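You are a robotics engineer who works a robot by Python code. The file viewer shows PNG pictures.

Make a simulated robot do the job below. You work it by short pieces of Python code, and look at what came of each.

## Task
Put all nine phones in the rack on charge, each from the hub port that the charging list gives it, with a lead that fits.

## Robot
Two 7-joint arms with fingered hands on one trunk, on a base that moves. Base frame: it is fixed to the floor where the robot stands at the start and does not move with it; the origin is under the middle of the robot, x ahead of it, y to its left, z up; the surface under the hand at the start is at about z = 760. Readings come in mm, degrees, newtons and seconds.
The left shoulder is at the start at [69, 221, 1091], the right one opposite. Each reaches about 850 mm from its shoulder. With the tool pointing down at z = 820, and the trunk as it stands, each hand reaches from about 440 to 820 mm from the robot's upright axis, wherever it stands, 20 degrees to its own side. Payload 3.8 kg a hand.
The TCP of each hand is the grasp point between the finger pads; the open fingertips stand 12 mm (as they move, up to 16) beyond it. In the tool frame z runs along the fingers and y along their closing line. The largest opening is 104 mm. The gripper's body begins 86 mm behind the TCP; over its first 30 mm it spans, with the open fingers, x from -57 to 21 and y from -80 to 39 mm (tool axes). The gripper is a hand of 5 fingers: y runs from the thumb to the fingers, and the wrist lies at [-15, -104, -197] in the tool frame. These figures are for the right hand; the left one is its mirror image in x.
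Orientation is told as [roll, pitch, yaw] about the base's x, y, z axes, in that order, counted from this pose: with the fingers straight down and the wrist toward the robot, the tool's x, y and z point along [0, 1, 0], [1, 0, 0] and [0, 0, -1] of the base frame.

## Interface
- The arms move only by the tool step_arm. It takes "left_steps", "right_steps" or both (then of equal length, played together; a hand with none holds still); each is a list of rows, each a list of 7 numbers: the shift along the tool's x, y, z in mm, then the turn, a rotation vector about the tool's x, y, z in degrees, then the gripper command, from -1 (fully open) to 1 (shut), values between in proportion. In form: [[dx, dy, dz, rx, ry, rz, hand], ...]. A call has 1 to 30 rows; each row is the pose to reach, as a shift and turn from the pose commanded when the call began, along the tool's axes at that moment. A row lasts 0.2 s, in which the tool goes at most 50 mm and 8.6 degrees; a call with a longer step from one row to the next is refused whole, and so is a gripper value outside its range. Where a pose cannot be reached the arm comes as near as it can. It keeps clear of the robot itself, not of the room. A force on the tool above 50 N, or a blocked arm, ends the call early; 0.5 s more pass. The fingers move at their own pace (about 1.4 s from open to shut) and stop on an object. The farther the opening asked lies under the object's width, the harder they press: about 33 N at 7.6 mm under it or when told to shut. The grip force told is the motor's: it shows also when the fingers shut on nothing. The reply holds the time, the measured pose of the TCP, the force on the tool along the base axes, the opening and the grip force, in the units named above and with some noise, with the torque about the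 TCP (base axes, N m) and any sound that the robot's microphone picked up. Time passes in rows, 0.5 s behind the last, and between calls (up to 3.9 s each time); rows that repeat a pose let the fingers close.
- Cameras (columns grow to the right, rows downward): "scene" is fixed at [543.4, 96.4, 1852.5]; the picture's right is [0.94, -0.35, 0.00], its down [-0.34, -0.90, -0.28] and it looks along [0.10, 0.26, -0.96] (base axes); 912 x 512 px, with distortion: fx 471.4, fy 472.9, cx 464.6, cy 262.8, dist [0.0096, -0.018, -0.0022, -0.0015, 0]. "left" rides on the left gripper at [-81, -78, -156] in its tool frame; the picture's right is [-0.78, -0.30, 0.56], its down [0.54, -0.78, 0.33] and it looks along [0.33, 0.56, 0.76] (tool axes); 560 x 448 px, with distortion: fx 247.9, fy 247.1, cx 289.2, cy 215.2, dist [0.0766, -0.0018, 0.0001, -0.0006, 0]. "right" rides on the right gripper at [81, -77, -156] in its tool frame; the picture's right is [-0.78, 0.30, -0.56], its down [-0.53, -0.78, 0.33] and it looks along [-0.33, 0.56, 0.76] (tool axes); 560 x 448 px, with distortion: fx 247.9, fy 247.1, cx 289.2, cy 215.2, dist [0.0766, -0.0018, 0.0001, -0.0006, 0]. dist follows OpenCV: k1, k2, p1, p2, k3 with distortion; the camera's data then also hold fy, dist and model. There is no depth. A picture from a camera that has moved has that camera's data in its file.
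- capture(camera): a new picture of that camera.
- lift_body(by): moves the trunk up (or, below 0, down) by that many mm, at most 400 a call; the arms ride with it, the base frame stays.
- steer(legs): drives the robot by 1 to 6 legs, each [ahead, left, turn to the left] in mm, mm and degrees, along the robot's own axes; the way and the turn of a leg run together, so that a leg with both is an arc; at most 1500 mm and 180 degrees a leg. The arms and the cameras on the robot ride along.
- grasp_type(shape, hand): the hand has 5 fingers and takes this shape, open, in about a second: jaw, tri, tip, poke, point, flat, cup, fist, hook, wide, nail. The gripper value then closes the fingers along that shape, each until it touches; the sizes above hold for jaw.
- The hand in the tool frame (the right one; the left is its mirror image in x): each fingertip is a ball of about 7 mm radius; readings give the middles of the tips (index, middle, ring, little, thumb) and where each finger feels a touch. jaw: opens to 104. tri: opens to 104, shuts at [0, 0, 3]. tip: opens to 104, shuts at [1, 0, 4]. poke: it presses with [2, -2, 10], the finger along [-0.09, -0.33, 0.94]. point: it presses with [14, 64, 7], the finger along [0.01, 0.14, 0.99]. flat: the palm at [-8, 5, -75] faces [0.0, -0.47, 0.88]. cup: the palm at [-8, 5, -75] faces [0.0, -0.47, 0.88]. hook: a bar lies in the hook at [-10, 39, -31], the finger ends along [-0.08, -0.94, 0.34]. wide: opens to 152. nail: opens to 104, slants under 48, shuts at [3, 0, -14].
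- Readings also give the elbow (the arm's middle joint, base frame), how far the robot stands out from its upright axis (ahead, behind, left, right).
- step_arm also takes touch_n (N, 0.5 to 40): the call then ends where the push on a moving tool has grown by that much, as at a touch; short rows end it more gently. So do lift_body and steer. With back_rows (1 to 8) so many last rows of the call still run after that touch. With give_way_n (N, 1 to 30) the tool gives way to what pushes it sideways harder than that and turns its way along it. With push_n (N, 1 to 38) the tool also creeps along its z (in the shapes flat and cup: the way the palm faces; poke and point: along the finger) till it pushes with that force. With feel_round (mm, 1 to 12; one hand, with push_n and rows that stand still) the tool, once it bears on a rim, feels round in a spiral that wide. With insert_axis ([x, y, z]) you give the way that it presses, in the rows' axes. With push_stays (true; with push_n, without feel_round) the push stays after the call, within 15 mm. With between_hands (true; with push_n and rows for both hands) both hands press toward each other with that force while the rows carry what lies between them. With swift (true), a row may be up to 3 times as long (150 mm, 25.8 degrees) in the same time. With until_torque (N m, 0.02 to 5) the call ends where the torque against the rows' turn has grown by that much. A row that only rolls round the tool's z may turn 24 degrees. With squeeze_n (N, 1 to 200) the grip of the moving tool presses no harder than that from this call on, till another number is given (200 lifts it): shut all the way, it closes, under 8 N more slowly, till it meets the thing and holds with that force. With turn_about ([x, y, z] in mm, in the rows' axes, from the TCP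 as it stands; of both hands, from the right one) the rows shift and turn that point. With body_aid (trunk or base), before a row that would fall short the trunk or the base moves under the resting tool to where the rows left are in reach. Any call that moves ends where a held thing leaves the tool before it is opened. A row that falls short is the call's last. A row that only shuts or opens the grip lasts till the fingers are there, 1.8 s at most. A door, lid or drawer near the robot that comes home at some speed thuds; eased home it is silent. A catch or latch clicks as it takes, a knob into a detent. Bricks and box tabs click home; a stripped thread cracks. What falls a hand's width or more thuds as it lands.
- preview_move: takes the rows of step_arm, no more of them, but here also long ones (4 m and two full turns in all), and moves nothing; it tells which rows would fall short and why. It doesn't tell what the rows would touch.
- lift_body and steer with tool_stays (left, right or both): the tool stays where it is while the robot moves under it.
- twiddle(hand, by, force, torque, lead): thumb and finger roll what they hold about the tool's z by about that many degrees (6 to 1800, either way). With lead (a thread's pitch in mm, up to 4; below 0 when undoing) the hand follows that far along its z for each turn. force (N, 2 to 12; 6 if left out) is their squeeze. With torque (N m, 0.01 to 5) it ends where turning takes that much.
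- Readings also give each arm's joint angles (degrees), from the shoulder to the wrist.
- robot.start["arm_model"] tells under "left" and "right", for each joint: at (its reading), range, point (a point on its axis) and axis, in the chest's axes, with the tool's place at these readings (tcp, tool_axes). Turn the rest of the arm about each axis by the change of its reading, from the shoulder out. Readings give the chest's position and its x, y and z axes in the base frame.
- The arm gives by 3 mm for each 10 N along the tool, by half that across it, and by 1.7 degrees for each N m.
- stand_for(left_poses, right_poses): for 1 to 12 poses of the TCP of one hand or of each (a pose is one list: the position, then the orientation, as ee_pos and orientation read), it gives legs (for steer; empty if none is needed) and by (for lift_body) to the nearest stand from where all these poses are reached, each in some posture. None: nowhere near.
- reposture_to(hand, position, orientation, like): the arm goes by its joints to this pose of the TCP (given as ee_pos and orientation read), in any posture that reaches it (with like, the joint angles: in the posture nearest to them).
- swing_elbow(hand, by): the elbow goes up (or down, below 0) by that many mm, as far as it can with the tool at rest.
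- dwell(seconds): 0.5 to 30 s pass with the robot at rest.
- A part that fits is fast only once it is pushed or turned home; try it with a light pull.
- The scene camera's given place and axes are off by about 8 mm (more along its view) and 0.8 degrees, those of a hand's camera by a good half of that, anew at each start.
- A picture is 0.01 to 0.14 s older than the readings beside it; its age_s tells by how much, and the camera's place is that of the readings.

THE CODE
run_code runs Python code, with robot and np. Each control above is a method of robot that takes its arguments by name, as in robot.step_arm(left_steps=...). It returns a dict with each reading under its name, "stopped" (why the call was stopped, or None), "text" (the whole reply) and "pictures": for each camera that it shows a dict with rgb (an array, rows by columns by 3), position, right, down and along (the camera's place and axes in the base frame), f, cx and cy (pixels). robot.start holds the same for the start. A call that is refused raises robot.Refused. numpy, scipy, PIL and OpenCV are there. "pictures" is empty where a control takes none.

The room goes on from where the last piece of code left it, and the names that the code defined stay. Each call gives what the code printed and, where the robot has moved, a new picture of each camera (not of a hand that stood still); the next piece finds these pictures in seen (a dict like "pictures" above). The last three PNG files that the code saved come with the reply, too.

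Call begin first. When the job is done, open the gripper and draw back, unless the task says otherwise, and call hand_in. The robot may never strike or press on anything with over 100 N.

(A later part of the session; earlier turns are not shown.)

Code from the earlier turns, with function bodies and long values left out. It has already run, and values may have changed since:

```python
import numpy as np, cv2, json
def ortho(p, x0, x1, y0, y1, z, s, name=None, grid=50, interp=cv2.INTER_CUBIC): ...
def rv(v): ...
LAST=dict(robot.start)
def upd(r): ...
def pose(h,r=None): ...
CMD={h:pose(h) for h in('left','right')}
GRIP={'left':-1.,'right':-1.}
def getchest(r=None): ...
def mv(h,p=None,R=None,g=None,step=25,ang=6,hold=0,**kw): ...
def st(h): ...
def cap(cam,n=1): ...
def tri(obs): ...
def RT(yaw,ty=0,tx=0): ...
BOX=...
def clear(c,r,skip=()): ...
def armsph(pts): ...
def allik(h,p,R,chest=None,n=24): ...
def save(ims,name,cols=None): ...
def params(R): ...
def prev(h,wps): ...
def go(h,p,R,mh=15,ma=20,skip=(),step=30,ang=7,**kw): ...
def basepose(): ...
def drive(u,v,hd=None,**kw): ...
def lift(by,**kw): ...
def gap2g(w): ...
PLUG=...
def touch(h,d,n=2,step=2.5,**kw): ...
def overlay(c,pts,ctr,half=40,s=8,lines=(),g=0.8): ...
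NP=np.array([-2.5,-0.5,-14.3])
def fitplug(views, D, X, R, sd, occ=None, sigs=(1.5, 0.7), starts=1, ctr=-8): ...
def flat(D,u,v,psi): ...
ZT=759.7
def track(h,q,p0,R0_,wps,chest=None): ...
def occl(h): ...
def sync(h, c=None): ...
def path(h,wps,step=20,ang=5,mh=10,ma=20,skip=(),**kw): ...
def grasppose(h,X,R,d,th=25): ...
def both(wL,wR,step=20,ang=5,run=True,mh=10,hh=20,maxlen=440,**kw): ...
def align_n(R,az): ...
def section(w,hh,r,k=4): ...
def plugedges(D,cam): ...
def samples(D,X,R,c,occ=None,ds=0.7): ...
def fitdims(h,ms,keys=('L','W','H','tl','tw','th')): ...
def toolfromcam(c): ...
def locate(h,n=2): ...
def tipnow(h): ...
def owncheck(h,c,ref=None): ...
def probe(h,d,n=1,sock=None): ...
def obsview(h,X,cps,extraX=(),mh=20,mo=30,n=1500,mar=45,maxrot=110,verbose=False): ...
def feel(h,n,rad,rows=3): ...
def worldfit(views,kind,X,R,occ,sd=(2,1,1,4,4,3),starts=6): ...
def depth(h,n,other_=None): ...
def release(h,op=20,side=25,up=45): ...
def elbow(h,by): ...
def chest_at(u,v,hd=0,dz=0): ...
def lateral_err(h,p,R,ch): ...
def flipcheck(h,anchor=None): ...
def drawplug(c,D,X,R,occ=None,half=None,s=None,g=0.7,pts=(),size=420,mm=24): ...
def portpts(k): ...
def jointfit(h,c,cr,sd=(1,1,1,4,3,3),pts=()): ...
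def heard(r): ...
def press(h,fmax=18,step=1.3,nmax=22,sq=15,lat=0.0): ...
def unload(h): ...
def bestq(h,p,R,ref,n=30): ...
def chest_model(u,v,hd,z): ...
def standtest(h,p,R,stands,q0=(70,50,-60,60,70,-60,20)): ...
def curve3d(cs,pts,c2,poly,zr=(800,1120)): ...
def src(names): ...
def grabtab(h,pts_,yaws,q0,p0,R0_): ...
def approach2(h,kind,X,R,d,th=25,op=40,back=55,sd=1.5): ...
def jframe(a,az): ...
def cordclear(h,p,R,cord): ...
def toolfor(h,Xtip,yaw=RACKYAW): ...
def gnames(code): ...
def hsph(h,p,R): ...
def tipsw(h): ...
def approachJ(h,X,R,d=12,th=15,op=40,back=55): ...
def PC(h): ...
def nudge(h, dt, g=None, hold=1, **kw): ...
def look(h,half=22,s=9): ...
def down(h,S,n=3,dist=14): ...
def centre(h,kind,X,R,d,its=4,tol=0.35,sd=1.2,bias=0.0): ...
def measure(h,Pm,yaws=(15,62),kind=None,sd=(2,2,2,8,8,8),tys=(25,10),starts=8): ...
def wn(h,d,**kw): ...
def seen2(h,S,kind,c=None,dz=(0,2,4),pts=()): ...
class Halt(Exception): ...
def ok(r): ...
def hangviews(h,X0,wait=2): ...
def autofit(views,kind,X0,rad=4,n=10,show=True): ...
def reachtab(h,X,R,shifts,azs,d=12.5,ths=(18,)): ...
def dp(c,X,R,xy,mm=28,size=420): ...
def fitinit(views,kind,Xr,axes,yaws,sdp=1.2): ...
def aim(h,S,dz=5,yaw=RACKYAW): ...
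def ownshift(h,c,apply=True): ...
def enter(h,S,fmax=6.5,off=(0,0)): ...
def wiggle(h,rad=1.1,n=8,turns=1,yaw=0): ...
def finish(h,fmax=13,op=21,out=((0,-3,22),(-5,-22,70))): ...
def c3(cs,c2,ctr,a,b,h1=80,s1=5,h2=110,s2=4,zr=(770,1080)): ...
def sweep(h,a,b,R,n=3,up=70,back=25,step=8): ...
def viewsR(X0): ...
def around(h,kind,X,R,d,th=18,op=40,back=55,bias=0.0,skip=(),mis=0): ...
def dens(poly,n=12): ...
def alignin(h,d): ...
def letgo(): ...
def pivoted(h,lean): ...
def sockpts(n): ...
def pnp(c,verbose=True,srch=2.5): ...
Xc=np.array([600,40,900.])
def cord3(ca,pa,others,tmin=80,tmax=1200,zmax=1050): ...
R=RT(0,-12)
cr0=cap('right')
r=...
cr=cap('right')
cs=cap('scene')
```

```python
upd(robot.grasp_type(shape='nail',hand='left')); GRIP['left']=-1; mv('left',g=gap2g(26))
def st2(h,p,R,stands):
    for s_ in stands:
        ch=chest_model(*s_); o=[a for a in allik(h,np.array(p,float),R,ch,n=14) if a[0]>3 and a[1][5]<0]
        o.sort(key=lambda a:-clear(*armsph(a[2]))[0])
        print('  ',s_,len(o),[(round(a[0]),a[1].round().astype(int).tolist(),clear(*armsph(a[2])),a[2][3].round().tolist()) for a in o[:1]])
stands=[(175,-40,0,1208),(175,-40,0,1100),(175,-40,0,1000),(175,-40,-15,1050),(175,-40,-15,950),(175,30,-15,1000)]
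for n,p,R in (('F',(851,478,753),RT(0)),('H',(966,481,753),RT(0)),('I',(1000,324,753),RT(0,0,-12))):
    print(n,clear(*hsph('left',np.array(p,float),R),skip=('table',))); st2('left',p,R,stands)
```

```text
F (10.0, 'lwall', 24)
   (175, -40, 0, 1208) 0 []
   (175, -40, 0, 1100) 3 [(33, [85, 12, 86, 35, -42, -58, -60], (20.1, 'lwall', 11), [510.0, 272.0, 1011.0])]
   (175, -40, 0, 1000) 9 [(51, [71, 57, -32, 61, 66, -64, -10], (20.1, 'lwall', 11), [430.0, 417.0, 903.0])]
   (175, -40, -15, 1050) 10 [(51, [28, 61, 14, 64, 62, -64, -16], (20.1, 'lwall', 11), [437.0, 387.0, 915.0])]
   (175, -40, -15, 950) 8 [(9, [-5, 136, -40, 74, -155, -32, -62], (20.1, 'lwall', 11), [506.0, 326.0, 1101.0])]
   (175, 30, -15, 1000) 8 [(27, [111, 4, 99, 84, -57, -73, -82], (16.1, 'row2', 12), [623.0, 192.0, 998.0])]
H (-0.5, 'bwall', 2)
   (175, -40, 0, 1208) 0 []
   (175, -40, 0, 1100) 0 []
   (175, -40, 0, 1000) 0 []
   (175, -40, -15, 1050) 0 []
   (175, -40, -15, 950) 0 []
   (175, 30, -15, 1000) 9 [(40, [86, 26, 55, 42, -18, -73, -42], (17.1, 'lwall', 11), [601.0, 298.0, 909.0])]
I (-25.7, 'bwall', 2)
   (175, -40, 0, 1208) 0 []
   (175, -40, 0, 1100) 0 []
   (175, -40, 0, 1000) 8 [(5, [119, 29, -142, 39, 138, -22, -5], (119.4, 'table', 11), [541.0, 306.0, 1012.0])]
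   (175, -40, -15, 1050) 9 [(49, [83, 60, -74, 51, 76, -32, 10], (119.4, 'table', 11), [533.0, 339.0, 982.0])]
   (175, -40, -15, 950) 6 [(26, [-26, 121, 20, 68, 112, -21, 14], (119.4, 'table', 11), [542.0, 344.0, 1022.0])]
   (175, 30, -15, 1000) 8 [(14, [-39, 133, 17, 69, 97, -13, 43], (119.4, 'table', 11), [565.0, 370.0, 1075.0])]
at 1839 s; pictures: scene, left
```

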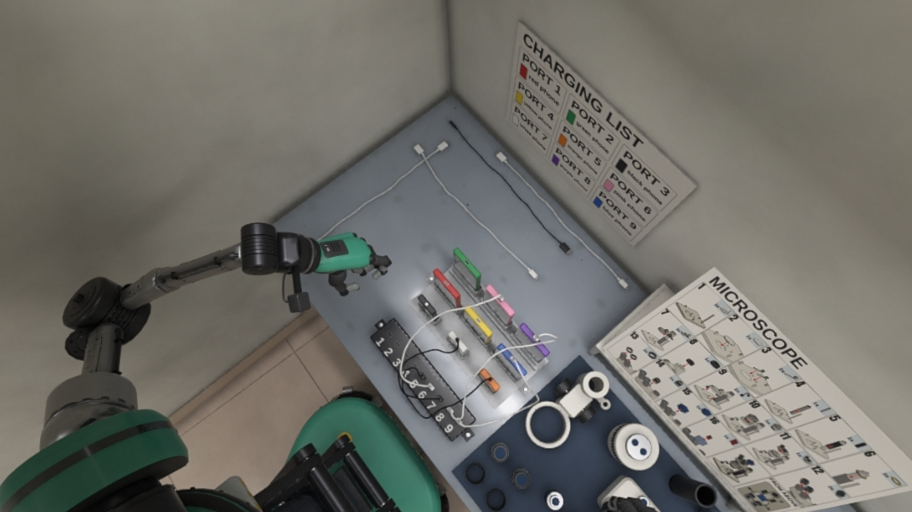

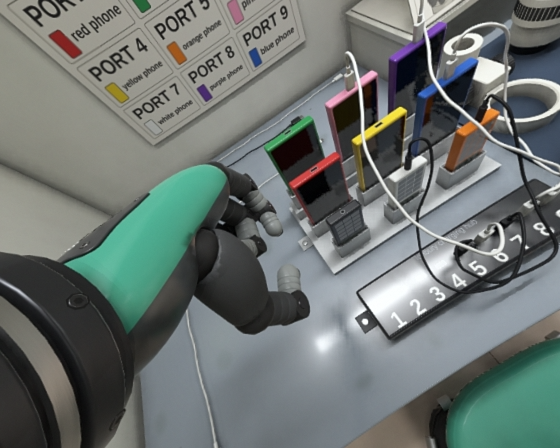

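```python
ok(path('right',[(np.array([520,-310,1230.]),RT(30,10,-20))],step=22,ang=6))
ok(path('left',[(np.array([540,280,1090.]),RT(-60,0))],step=22,ang=6)); st('left'); st('right')
r=lift(-160); st('left'); st('right')
```

```text
left p [ 538.76  282.2  1092.8 ] F [ 0.18 -0.38  0.  ] gap 26.0 gf 0.1 tips [-2.1, 20.0, -14.2] [-1.7, -20.7, -15.2] q [40, 64, -5, 101, 97, -96, -36] elb [ 228.  425. 1115.]
right p [ 521.4  -312.13 1230.  ] F [ 0.62 -0.65 -0.6 ] gap 20.5 gf 0.1 tips [0.5, 18.2, 3.2] [0.8, -19.2, 3.1] q [143, 90, -107, 121, 109, -60, 10] elb [ 143. -569. 1219.]
chest [ 142.19  -55.27 1040.  ] pitch 16.6305917064937 [-121.0, 336.0] None
left p [538.4  280.31 933.9 ] F [-1.02 -0.17  0.7 ] gap 26.0 gf 0.1 tips [-2.1, 20.0, -14.2] [-1.7, -20.7, -15.2] q [34, 66, 16, 112, 102, -99, -31] elb [243. 435. 929.]
right p [ 519.54 -311.68 1072.2 ] F [-0.49 -0.78 -0.3 ] gap 20.5 gf 0.1 tips [0.5, 18.2, 3.2] [0.8, -19.2, 3.1] q [101, 100, -46, 129, 118, -60, 11] elb [ 150. -568. 1051.]
at 1845 s; pictures: scene, right, left
```

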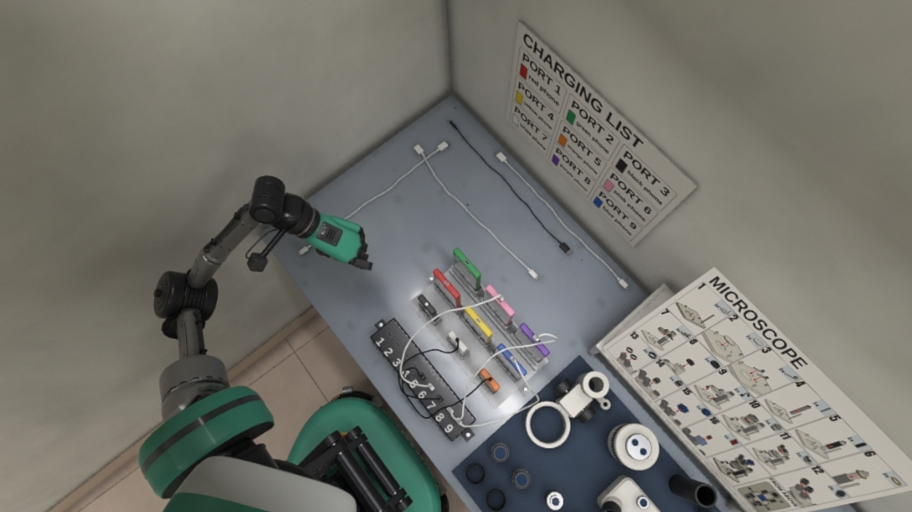

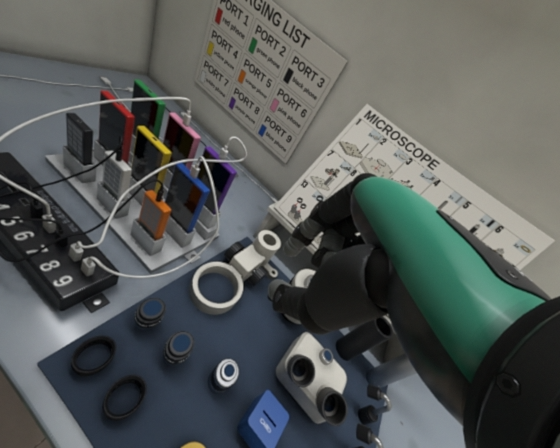

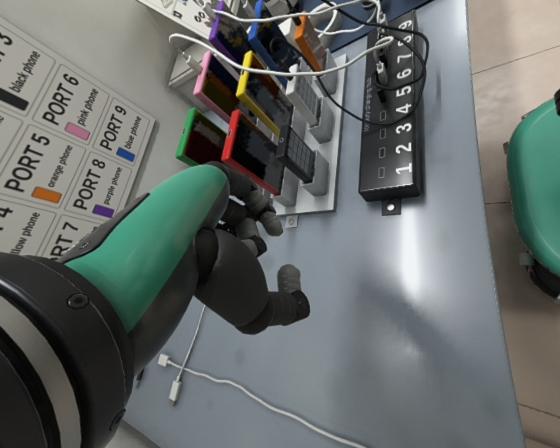

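```python
r=drive(175,-42); st('left'); st('right')
R=RT(0); pF=np.array([851,481,ZT])-R@NP
for wps in ([(np.array([720,380,900.]),RT(-20)),(pF+[0,-30,80],R),(pF+[0,0,55],R),(pF,R)],):
    for i in range(1,len(wps)+1):
        q,m,ba,em,pts=track('left',LAST['left_joint angles'],*CMD['left'],wps[:i]); print(wps[i-1][0],np.round(q),round(m),ba,round(em,1),clear(*hsph('left',*wps[i-1]),skip=('table',)))
    print(prev('left',wps)[:400])
print(BOX['lwall'])
```

```text
base (array([175.75, -43.7 ]), -0.3999999999999986) None 
left p [626.58 292.5  933.2 ] F [ 0.23 -0.83  0.4 ] gap 26.0 gf 0.0 tips [-2.1, 20.0, -14.2] [-1.7, -20.7, -15.2] q [34, 66, 16, 112, 102, -99, -31] elb [333. 447. 927.]
right p [ 607.34 -299.04 1071.2 ] F [-0.44  0.26 -0.4 ] gap 20.5 gf 0.1 tips [0.5, 18.2, 3.2] [0.8, -19.2, 3.1] q [100, 100, -46, 129, 118, -60, 10] elb [ 235. -554. 1052.]
[720. 380. 900.] [ 38.  69.   5. 100.  80. -83.  -9.] 20 (40.4, 'lwall', 12) 0.1 (73.3, 'lwall', 24)
[851.5 453.5 825.4] [ 69.  51. -21.  63.  56. -73.  -9.] 20 (40.4, 'lwall', 12) 0.1 (34.5, 'lwall', 24)
[851.5 483.5 800.4] [ 69.  50. -20.  55.  57. -69. -16.] 20 (14.6, 'lwall', 11) 0.1 (4.5, 'lwall', 24)
[851.5 483.5 745.4] [ 65.  49. -20.  52.  58. -63. -18.] 20 (14.5, 'lwall', 11) 0.1 (4.5, 'lwall', 24)
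every row is in reach
left fingertips at the last pose, as now bent (base frame): [[657.0, 747.0, 758.0], [631.0, 749.0, 791.0], [623.0, 764.0, 799.0], [618.0, 774.0, 806.0], [619.0, 733.0, 759.0]]
([-2000, 558, 0], [2000, 900, 3000])
at 1847 s; pictures: scene, right, left
```

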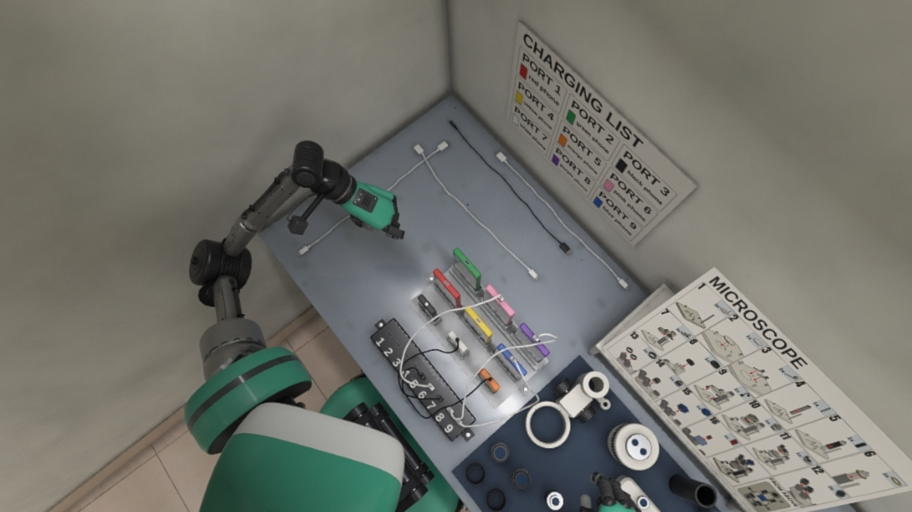

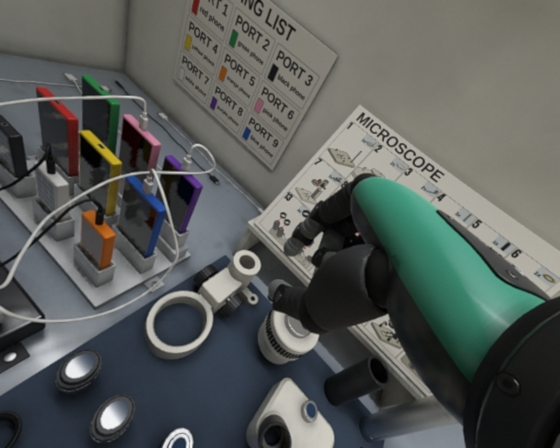

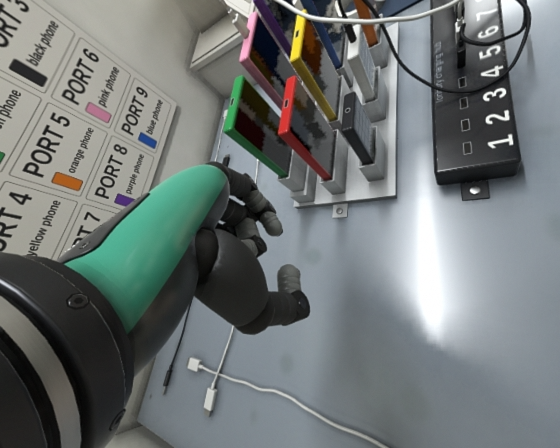

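```python
def hover(kind,u,v,psi,yaw,dz=55,h='left',ty=0,tx=0,off=(0,0),mh=10,ma=18):
    D=PLUG[kind]; R=RT(yaw,ty,tx); mv(h,g=gap2g(D['W']+10))
    r=go(h,np.array([u+off[0],v+off[1],ZT+dz])-R@NP,R,mh=mh,ma=ma,step=20,touch_n=None) if False else go(h,np.array([u+off[0],v+off[1],ZT+dz])-R@NP,R,mh=mh,ma=ma,step=18)
    if r is None: return None
    c=cap(h,2); sync(h,c); oc=occl(h)
    X,Rp=flat(D,u,v,psi); X,Rp,x,sc_=fitplug([c],D,X,Rp,[3,3,0,0,0,6],oc,(2.5,1.2,0.7),starts=4)
    ctr=X-Rp[:,0]*D['L']/2; ps=np.degrees(np.arctan2(Rp[1,0],Rp[0,0])); print('plug centre',ctr,'psi',round(ps,1),'score',round(sc_,2)); st(h)
    save([drawplug(c,D,X,Rp,oc,half=40,s=6)],'a.png'); return ctr,ps
def nailpick(kind,ctr,psi,yaw,h='left',along=0,sq=6,up=40,ty=0,tx=0):
    D=PLUG[kind]; R=RT(yaw,ty,tx); X=np.asarray(ctr,float)+along*np.array([np.cos(np.radians(psi)),np.sin(np.radians(psi)),0])
    npn=NP*[1 if h=='left' else -1,1,1]
    mv(h,np.r_[X[:2],ZT+15]-R@npn,R,step=15)
    r=touch(h,[0,0,-13],2,1.0); z=pose(h)[0][2]
    r=mv(h,g=1,hold=6,squeeze_n=5,push_n=3); g1=LAST[h+'_finger_gap']
    r=mv(h,CMD[h][0]+[0,0,up],step=8,hold=1,squeeze_n=sq); print('touch z',z,'gap',g1); st(h)
    c=cap(h); p,R=pose(h); save([overlay(c,[],p+R@npn,40,6,g=0.6)],'a.png'); return r
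print(NP,ZT)
ok(path('left',[(np.array([720,380,900.]),RT(-20)),(np.array([820,430,850.]),RT(8,5))],step=18))
c=cap('left',2); ortho(c,800,1030,380,560,765,4,'b.png',grid=20); st('left')
```

```text
[ -2.5  -0.5 -14.3] 759.7
left p [819.18 430.24 849.4 ] F [-0.28  0.42  0.1 ] gap 26.0 gf 0.0 tips [-2.1, 20.0, -14.2] [-1.7, -20.7, -15.2] q [61, 56, -19, 82, 48, -79, 9] elb [410. 412. 922.]
at 1851 s; pictures: scene, left, b.png
```

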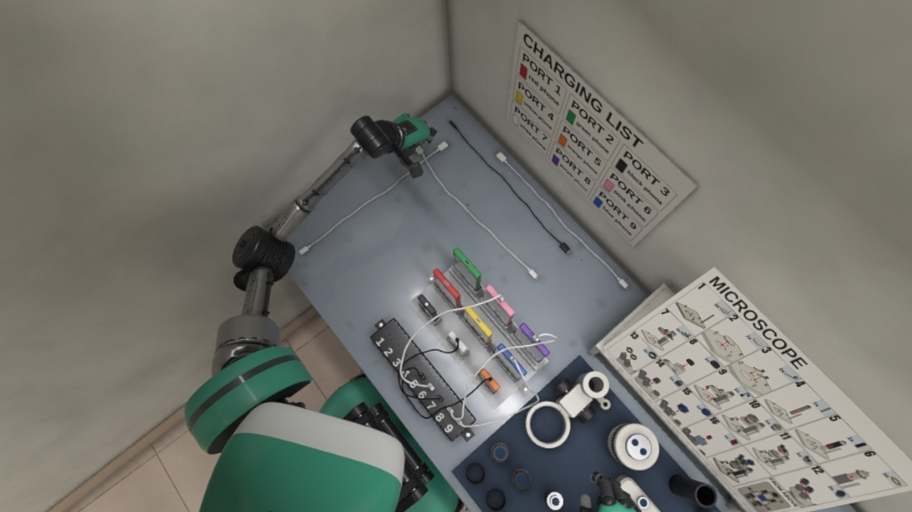

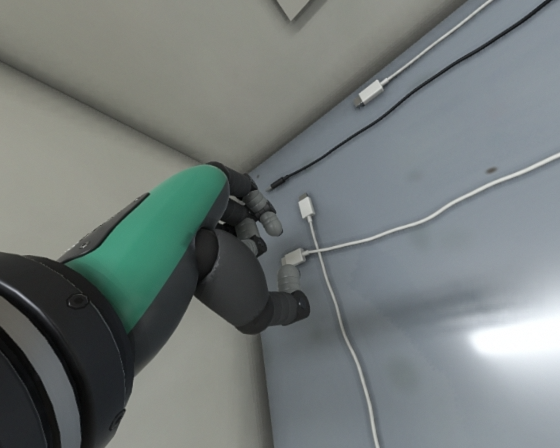

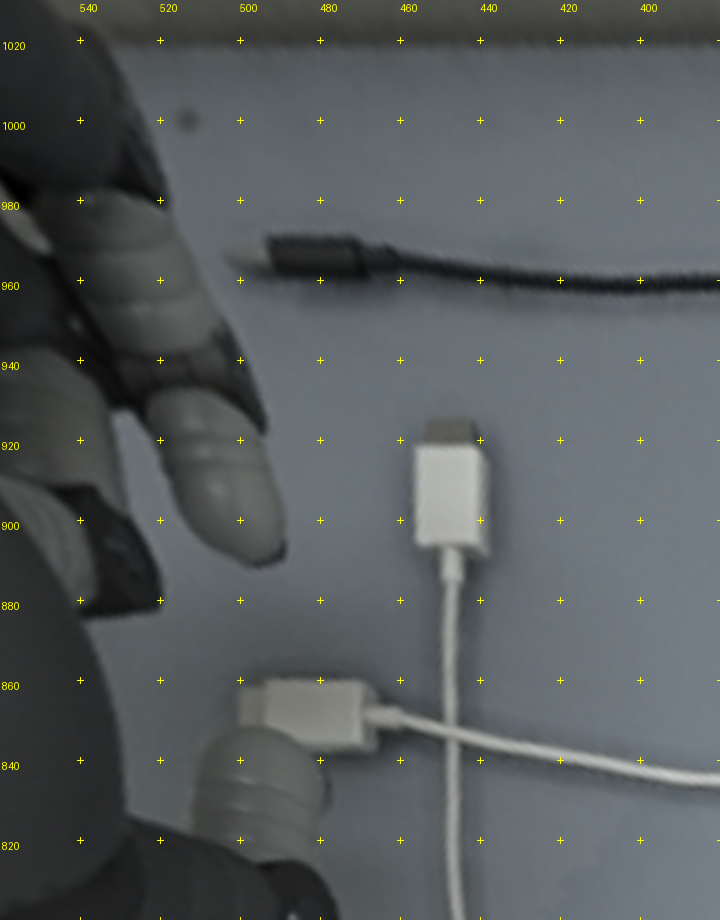

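```python
res=hover('A',851,480,90,7,ty=5,dz=50,off=(0,-6)); print(res)
if res is not None and np.linalg.norm(res[0][:2]-[851,480])<4:
    ctr,psi=res; R=RT(7,5); print(clear(*hsph('left',np.r_[ctr[:2],ZT]-R@NP,R),skip=('table',)))
    r=nailpick('A',ctr,psi,7,ty=5,along=-1)
```

```text
plug centre [851.24 479.47 763.6 ] psi 88.7 score 1.22
left p [849.71 477.83 795.8 ] F [1.31 0.38 0.5 ] gap 26.0 gf 0.0 tips [-2.1, 20.0, -14.2] [-1.7, -20.7, -15.2] q [64, 51, -20, 64, 47, -69, -2] elb [434. 393. 922.]
(array([851.24, 479.47, 763.6 ]), np.float64(88.70927262896409))
(24.0, 'lwall', 19)
touch z 753.4999999999999 gap 12.1
left p [853.   483.77 791.5 ] F [ 0.05  0.73 -0.3 ] gap 11.1 gf 6.1 tips [-4.0, 12.6, -14.2] [-3.1, -13.3, -16.7] q [65, 50, -20, 62, 47, -68, -4] elb [436. 394. 919.]
at 1860 s; pictures: scene, left, a.png
```

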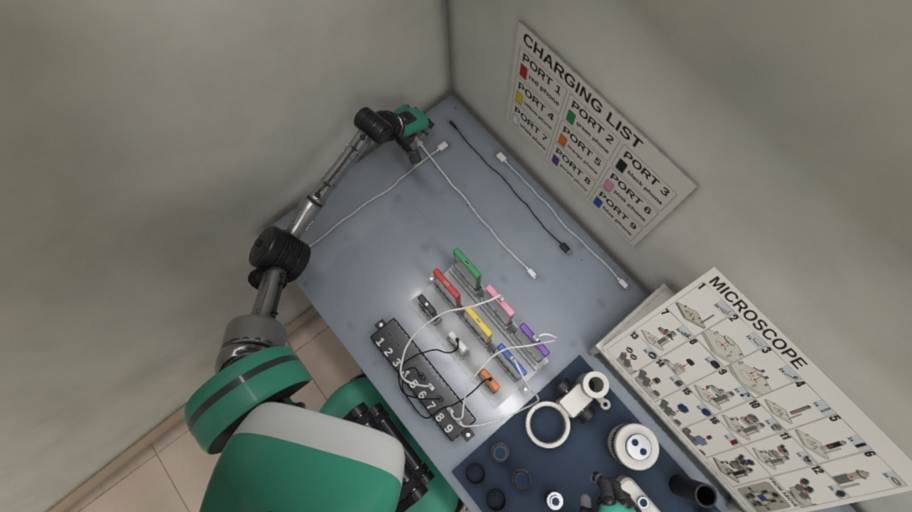

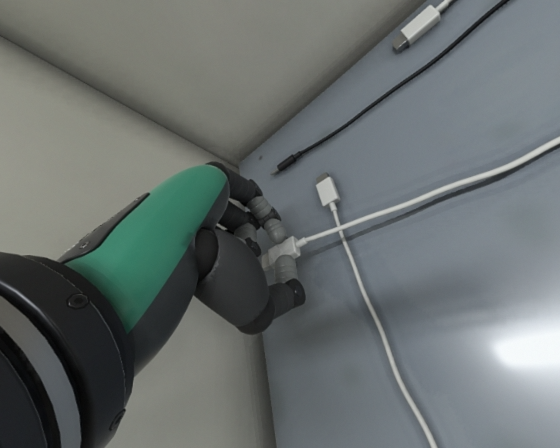

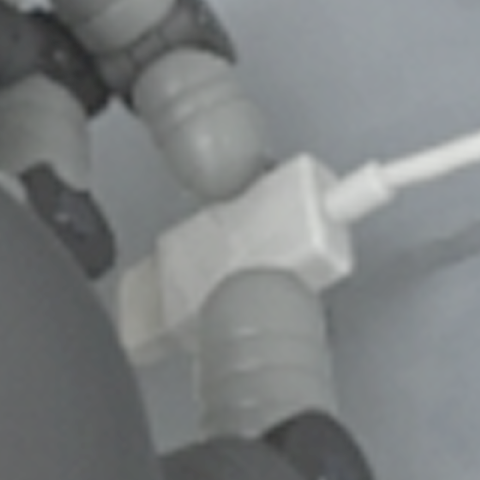

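```python
ok(path('left',[(np.array([840,450,860.]),RT(5,8,-5)),(np.array([800,420,950.]),RT(0,10,-18))],step=14,ang=4,mh=8,ma=15)); st('left')
r=lift(165); st('left'); st('right')
if not r['stopped']:
    r=path('left',[(np.array([775,395,1190.]),RT(0,10,-25))],step=12,ang=4); st('left')
```

```text
left p [799.37 421.51 949.6 ] F [-0.16 -0.15  0.7 ] gap 10.3 gf 5.7 tips [-5.0, 10.4, -14.5] [-2.9, -15.3, -13.6] q [47, 67, -2, 100, 57, -68, 5] elb [352. 445. 944.]
chest [ 170.69  -43.91 1213.4 ] pitch 4.5540785602323615 [-287.0, 169.0] None
left p [ 800.25  420.98 1113.3 ] F [0.89 0.11 1.5 ] gap 10.3 gf 5.6 tips [-5.0, 10.4, -14.5] [-2.9, -15.3, -13.6] q [48, 55, -11, 87, 48, -68, -1] elb [ 354.  412. 1106.]
right p [ 608.31 -299.91 1234.  ] F [-0.59  0.42  0.5 ] gap 20.5 gf 0.0 tips [0.5, 18.2, 3.2] [0.8, -19.2, 3.1] q [69, 90, -33, 121, 109, -59, 10] elb [ 227. -557. 1227.]
left p [ 774.1   394.23 1192.1 ] F [-0.05  0.44  0.  ] gap 10.3 gf 5.5 tips [-5.0, 10.4, -14.5] [-2.9, -15.3, -13.6] q [48, 58, -7, 98, 48, -71, 4] elb [ 343.  422. 1117.]
at 1869 s; pictures: scene, right, left
```

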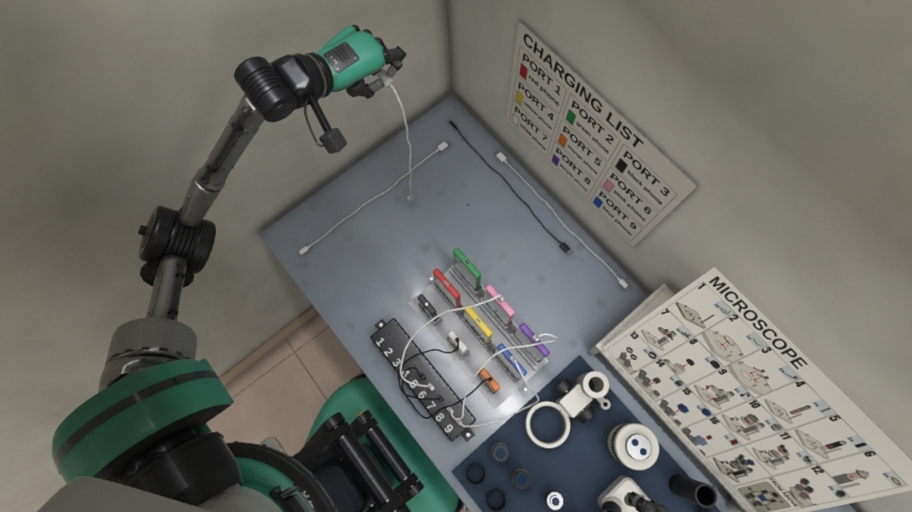

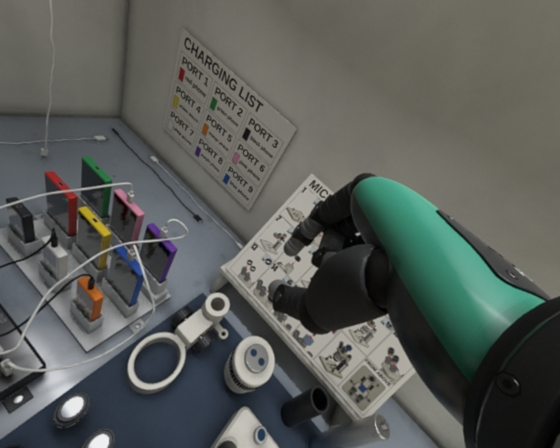

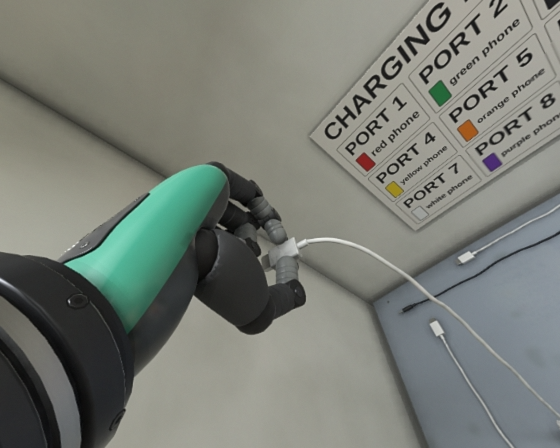

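```python
ok(path('left',[(np.array([700,340,1300.]),RT(0,10,-30))],step=12,ang=4))
r=drive(88,-54); st('left')
ok(path('left',[(np.array([560,280,1335.]),RT(0,10,-32)),(np.array([510,240,1345.]),RT(0,10,-35))],step=12,ang=4)); st('left')
elbow('right',-100); mv('right',g=gap2g(36))
ok(path('right',[(np.array([520,-150,1150.]),RT(25,15,-5)),(np.array([490,10,1080.]),RT(20,20))],step=22,ang=6)); st('right')
upd(robot.dwell(seconds=5))
```

```text
base (array([ 86.55, -54.04]), -0.3999999999999986) None 
left p [ 613.38  329.52 1300.1 ] F [-0.33 -0.63 -0.5 ] gap 9.5 gf 6.0 tips [-2.8, 11.4, -13.2] [-2.5, -14.2, -14.6] q [59, 61, -5, 112, 53, -86, 12] elb [ 262.  420. 1149.]
left p [ 509.12  240.66 1346.1 ] F [-0.05  0.44  0.2 ] gap 9.4 gf 5.5 tips [-2.8, 11.4, -13.2] [-2.5, -14.2, -14.6] q [70, 62, -6, 131, 58, -101, 29] elb [ 263.  424. 1180.]
right hand out of reach, approached as far as the arm can: row 1 None
right p [ 519.94 -309.69 1235.5 ] F [ 0.32 -0.01 -0.1 ] gap 20.5 gf 0.0 tips [0.5, 18.2, 3.2] [0.8, -19.2, 3.1] q [69, 90, -33, 121, 109, -59, 10] elb [ 144. -567. 1224.]
right p [ 490.81   10.04 1080.2 ] F [-0.29 -0.22  0.6 ] gap 34.0 gf 0.1 tips [-0.6, 24.2, 4.1] [-0.1, -25.8, 2.5] q [76, 31, -63, 123, 58, -81, 71] elb [ 372. -405. 1140.]
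at 1892 s; pictures: scene, right, left
```

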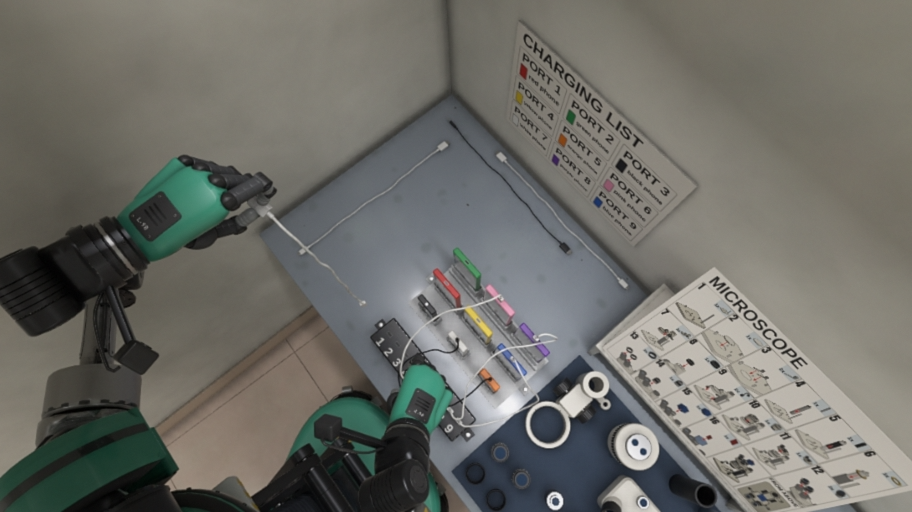

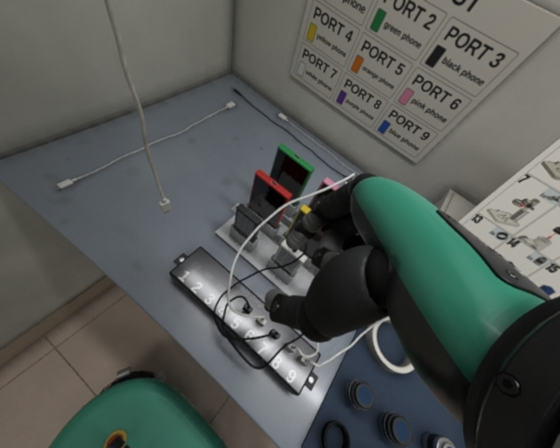

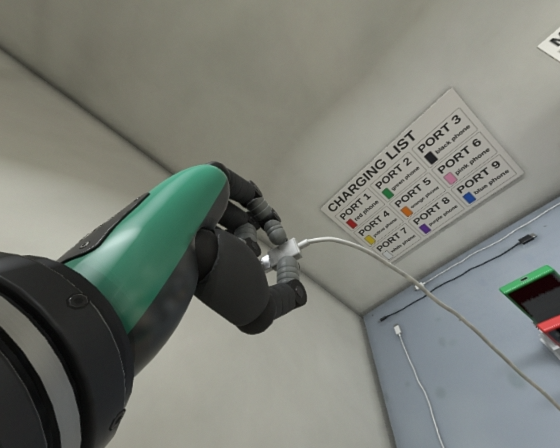

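```python
X0,e=tri([(cap('right'),(165,206)),(cap('scene'),(363,302))]); print(X0,e)
vs=hangviews('right',X0,wait=3)
XC,RC=autofit(list(vs),'C',X0); st('right')
```

```text
[508.82 198.16 927.33] [0.7, 0.4]
[(216, ' yaw 76.2'), (216, ' yaw 76.8'), (215, ' yaw 77.5')] 0.68
front [507.1 193.6 923.7] axis [ 0.    0.06 -1.  ] yaw 75.8
right p [507.94 128.49 971.9 ] F [-0.58  0.74  0.4 ] gap 34.0 gf 0.1 tips [-0.2, 25.5, 4.3] [-0.1, -25.8, 2.5] q [63, 12, -73, 105, 35, -72, 83] elb [ 377. -307. 1069.]
at 1899 s; pictures: scene, right, a.png
```

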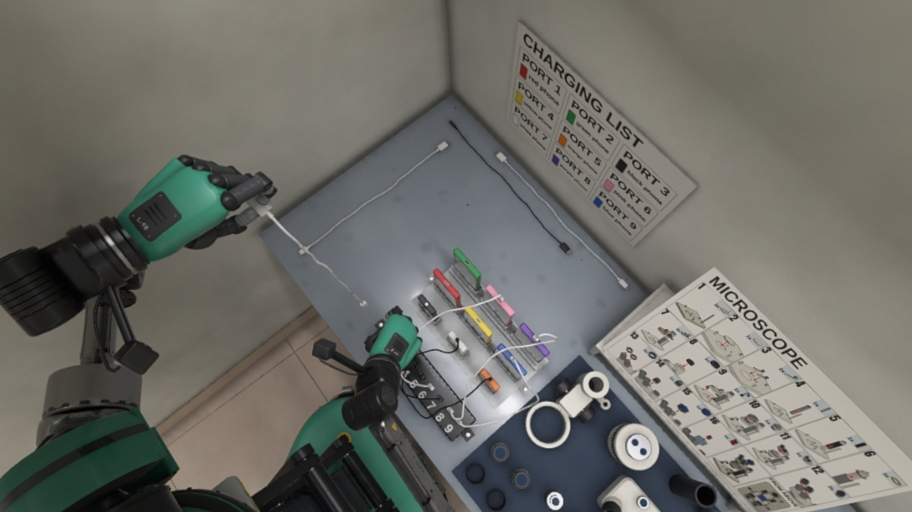

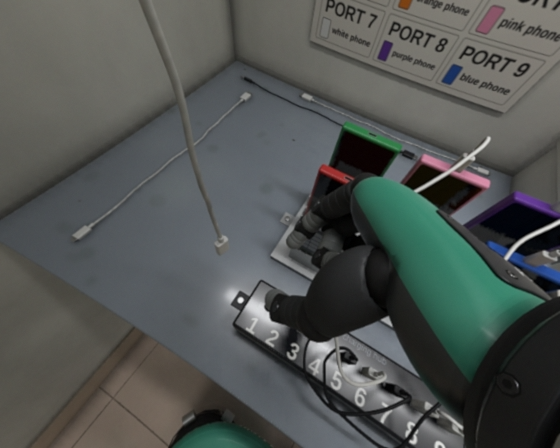

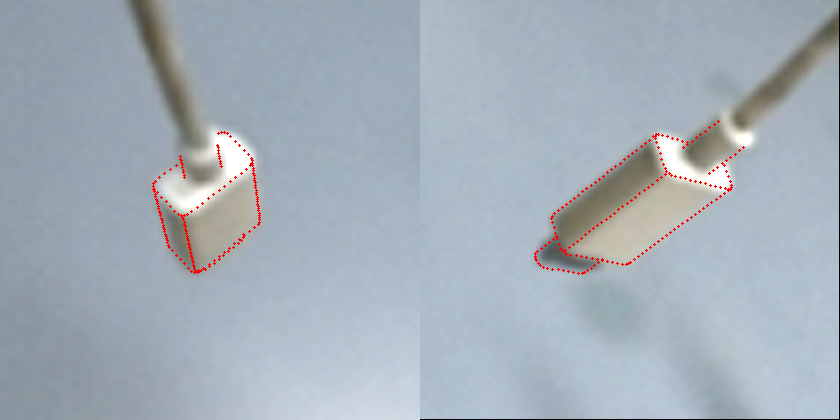

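```python
RC=align_n(RC,76); good=None
for mis in (0,-8,-15):
    Rh=rv(RC[:,0]*-mis)@RC; pg,Rg=grasppose('right',XC,Rh,13,18); pre=pg-Rh[:,1]*50+[0,0,8]
    q,m,ba,em,_=track('right',LAST['right_joint angles'],*CMD['right'],[(pre+[0,-20,15],RT(45,18)),(pre,Rg),(pg,Rg)])
    print(mis,pre.round(),pg.round(),params(Rg).round(),np.round(q),round(m),ba,round(em,1),clear(*hsph('right',pre,Rg)),clear(*hsph('right',pg,Rg)))
    if good is None and em<1 and m>7: good=(mis,pre,Rg)
if good:
    mis,pre,Rg=good; ok(path('right',[(pre+[0,-20,15],RT(45,18)),(pre,Rg)],step=15)); v3=cap('right',2)
    XC,RC=fitinit(list(vs)+[v3],'C',XC-RC[:,0]*PLUG['C']['L'],[RC[:,0]],[70,80]); RC=align_n(RC,76); print(mis); st('right')
```

```text
0 [557. 181. 947.] [508. 193. 940.] [77. 19. -3.] [ 69.  -6. -71.  63.  85. -61. -13.] 12 (134.7, 'ppink', 11) 0.1 (61.3, 'row2', 18) (87.0, 'row1', 17)
-8 [554. 174. 947.] [508. 193. 940.] [69. 19. -3.] [ 69.  -3. -74.  69.  80. -56.   0.] 18 (145.5, 'ppink', 11) 0.1 (59.8, 'row2', 18) (86.5, 'row1', 17)
-15 [552. 168. 946.] [508. 193. 940.] [62. 20. -3.] [ 69.  -1. -76.  74.  73. -54.  12.] 22 (157.6, 'ppink', 11) 0.1 (61.3, 'row2', 18) (85.3, 'row1', 18)
[(295, 'front [507.2 193.9 923.6] axis [-0.01  0.06 -1.  ] yaw 79.3'), (294, 'front [507.2 194.  923.6] axis [-0.01  0.06 -1.  ] yaw 78.7')]
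0
right p [556.   180.23 947.4 ] F [-0.21  0.61 -1.  ] gap 34.0 gf 0.0 tips [-0.2, 25.5, 4.3] [-0.1, -25.8, 2.5] q [79, -9, -79, 49, 102, -58, -24] elb [ 397. -203. 1135.]
at 1903 s; pictures: scene, right, a.png
```

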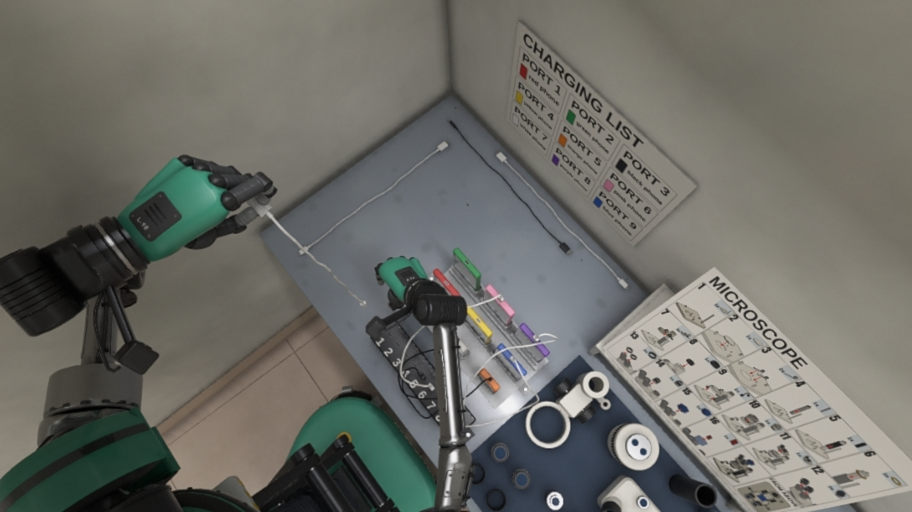

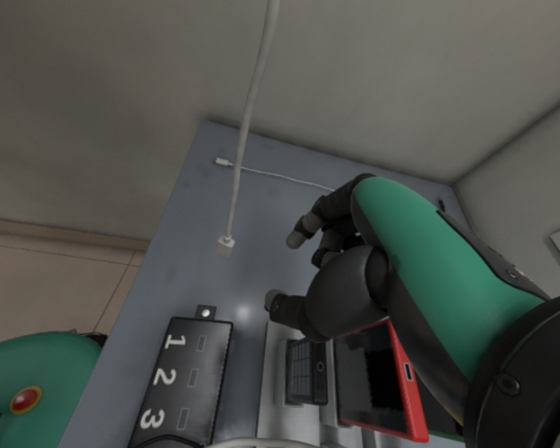

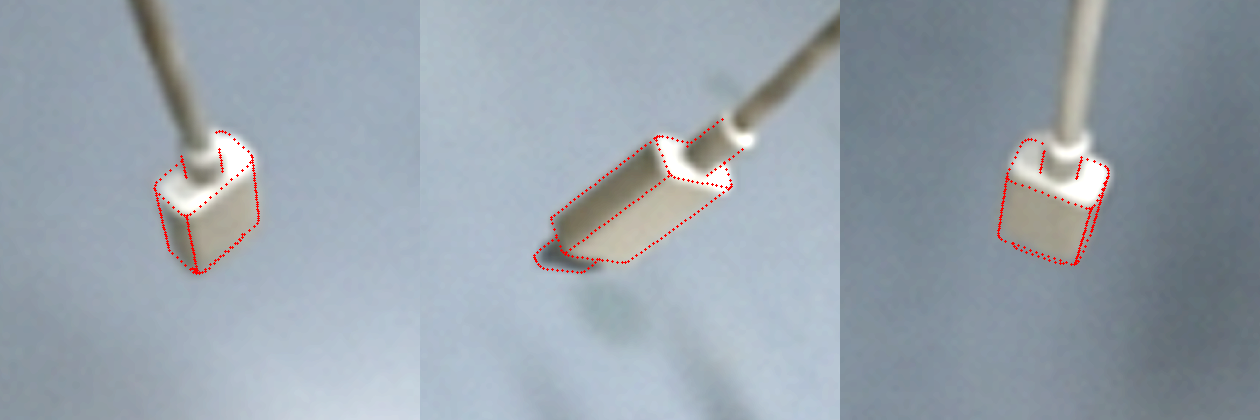

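```python
ims=around('right','C',XC,RC,12.5,th=18,back=45,mis=-2)
r=nudge('right',[0,0,0],g=1,hold=6,squeeze_n=7); save(ims+[look('right')],'a.png'); st('right'); st('left')
```

```text
grasp [508.4  193.18 939.25] [78.41 19.3  -3.39]
in [-0.02 -0.91  0.58  2.83  0.11  0.08] 0.68
off [-0.1   1.79 -0.64] score 0.76
off [-0.13 -0.27  0.44] score 0.71
right p [510.78 193.97 939.6 ] F [-0.37  0.45  0.3 ] gap 25.1 gf 0.0 tips [0.0, 19.6, 3.5] [0.0, -20.9, 2.9] q [80, -5, -87, 60, 105, -52, -17] elb [ 401. -221. 1141.]
2.5 6.7 [1.6, 9.4, 3.9] [-0.8, -8.1, 3.4] [[1.8, 4.5, 4.2], None, None, None, [-0.6, -2.0, 3.5]] shift [-0.01  0.32  1.34]
right p [510.78 193.97 939.4 ] F [ 0.03 -0.22  0.3 ] gap 2.5 gf 6.7 tips [1.6, 9.4, 3.9] [-0.8, -8.1, 3.4] q [80, -5, -87, 60, 105, -52, -17] elb [ 401. -221. 1141.]
left p [ 509.09  240.57 1345.7 ] F [-0.07 -0.19 -0.6 ] gap 10.5 gf 6.2 tips [-2.9, 12.2, -13.6] [-2.7, -14.0, -14.6] q [69, 62, -5, 132, 58, -101, 29] elb [ 262.  423. 1180.]
at 1911 s; pictures: scene, right, a.png
```

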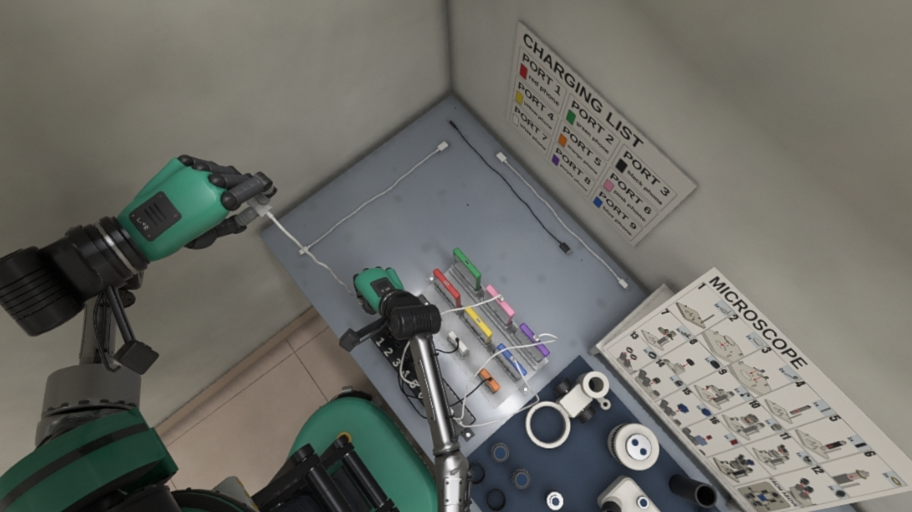

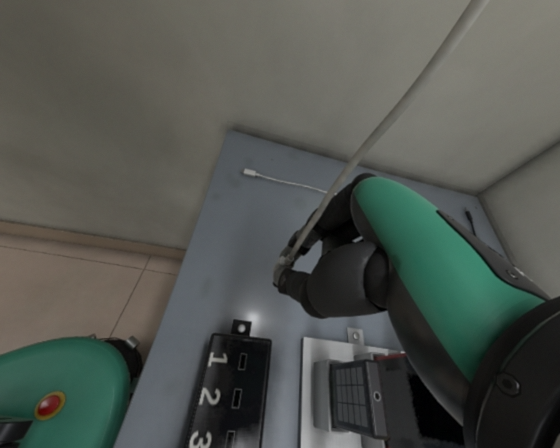

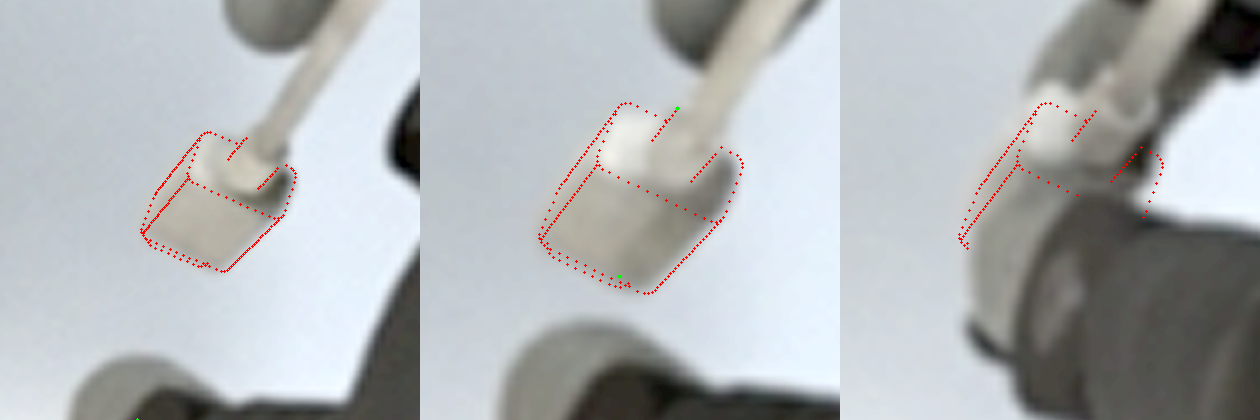

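```python
alignin('right',12.5)
wL=[(np.array([530,270,1300.]),RT(0,0,-30)),(np.array([580,330,1210.]),RT(5,-18,-22)),(np.array([630,350,1070.]),RT(20,-42,-10))]
wR=[(np.array([500,130,995.]),RT(62,15)),(np.array([520,70,1050.]),RT(50,5)),(np.array([550,70,1170.]),RT(45,-25))]
r=both(wL,wR,step=16,maxlen=412); st('left'); st('right')
wL2=[(np.array([615,300,975.]),RT(33,-58)),(np.array([570,232,935.]),RT(42,-68))]
wR2=[(np.array([570,130,1250.]),RT(62,-50)),(np.array([578,185,1300.]),RT(70,-62))]
both(wL2,wR2,step=14,maxlen=385,run=False)
print([np.round(track('left',LAST['left_joint angles'],*CMD['left'],wL2[:i])[0]) for i in (1,2)])
```

```text
left p [ 628.08  352.19 1069.  ] F [-0.79 -0.14  0.4 ] gap 10.5 gf 5.9 tips [-2.9, 12.2, -13.6] [-2.7, -14.0, -14.6] q [19, 34, 27, 106, 54, -77, 30] elb [208. 340. 988.]
right p [ 549.84   69.31 1171.  ] F [-0.06  0.13 -0.1 ] gap 2.2 gf 6.7 tips [1.6, 9.4, 3.9] [-0.8, -8.1, 3.4] q [126, 6, -95, 94, 79, -73, 39] elb [ 373. -280. 1360.]
ok {'hh': 171, 'env': (81.7, 'lwall', 24, 'left'), 'arm': (91.8, 'lwall', 11, 'left'), 'ik': 0.3, 'len': 368, 'mL': 19, 'mR': 9, 'q': {'left': [-9, -4, 27, 122, 49, -49, 31], 'right': [136, -14, -95, 73, 67, -65, 8]}} []
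[array([  6.,  16.,  30., 109.,  54., -65.,  32.]), array([ -9.,  -4.,  27., 122.,  49., -49.,  31.])]
at 1916 s; pictures: scene, right, left
```

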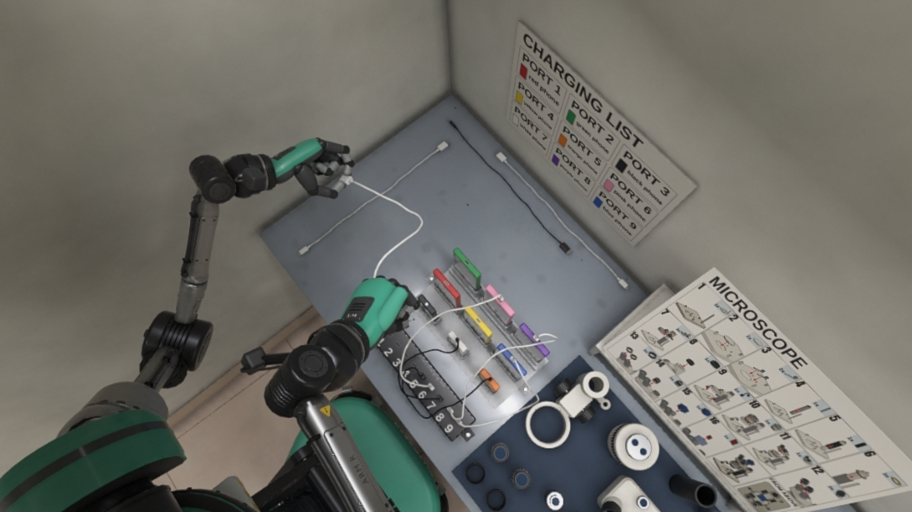

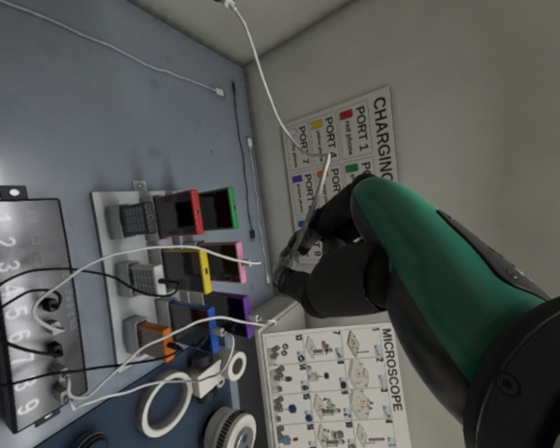

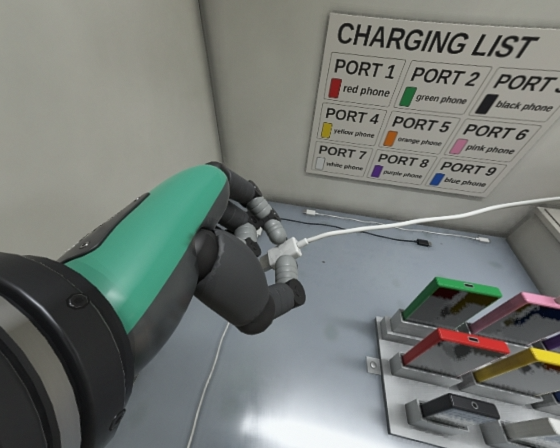

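```python
elbow('right',-60)
ok(both(wL2,wR2,step=14,maxlen=385)); st('left'); st('right')
mv('left',g=gap2g(42),hold=4); p,R=CMD['left']
ok(path('left',[(p-R[:,2]*50,R),(p-R[:,2]*60+[10,50,20],RT(20,-40)),(np.array([540,360,1000.]),RT(-20,-5))],step=12,ang=5)); st('left'); st('right')
upd(robot.grasp_type(shape='tip',hand='left')); GRIP['left']=-1; mv('left',g=gap2g(36),hold=3)
upd(robot.dwell(seconds=4))
```

```text
None
right p [ 550.07   69.65 1170.2 ] F [ 0.2   0.56 -0.2 ] gap 2.2 gf 7.2 tips [1.6, 9.4, 3.9] [-0.8, -8.1, 3.4] q [114, 6, -83, 94, 68, -84, 36] elb [ 398. -279. 1306.]
left p [570.17 230.49 936.1 ] F [-0.56  0.2   0.3 ] gap 10.5 gf 6.3 tips [-2.9, 12.2, -13.6] [-2.7, -14.0, -14.6] q [-16, 13, 20, 123, 48, -37, 47] elb [ 51. 241. 938.]
right p [ 578.64  185.92 1300.2 ] F [0.43 0.91 0.3 ] gap 2.2 gf 7.2 tips [1.6, 9.4, 3.9] [-0.8, -8.1, 3.4] q [128, -13, -87, 73, 58, -71, 4] elb [ 349. -179. 1363.]
left p [541.8  358.33 998.9 ] F [-0.42 -0.28  0.3 ] gap 41.8 gf 0.0 tips [-0.7, 27.3, -12.9] [-0.3, -28.9, -14.5] q [-7, 70, 23, 106, 85, -70, -11] elb [ 134.  442. 1114.]
right p [ 578.8   186.08 1299.7 ] F [ 0.05 -0.44  0.  ] gap 2.2 gf 6.7 tips [1.6, 9.4, 3.9] [-0.8, -8.1, 3.4] q [128, -13, -87, 73, 58, -71, 5] elb [ 349. -179. 1363.]
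at 1936 s; pictures: scene, right, left
```

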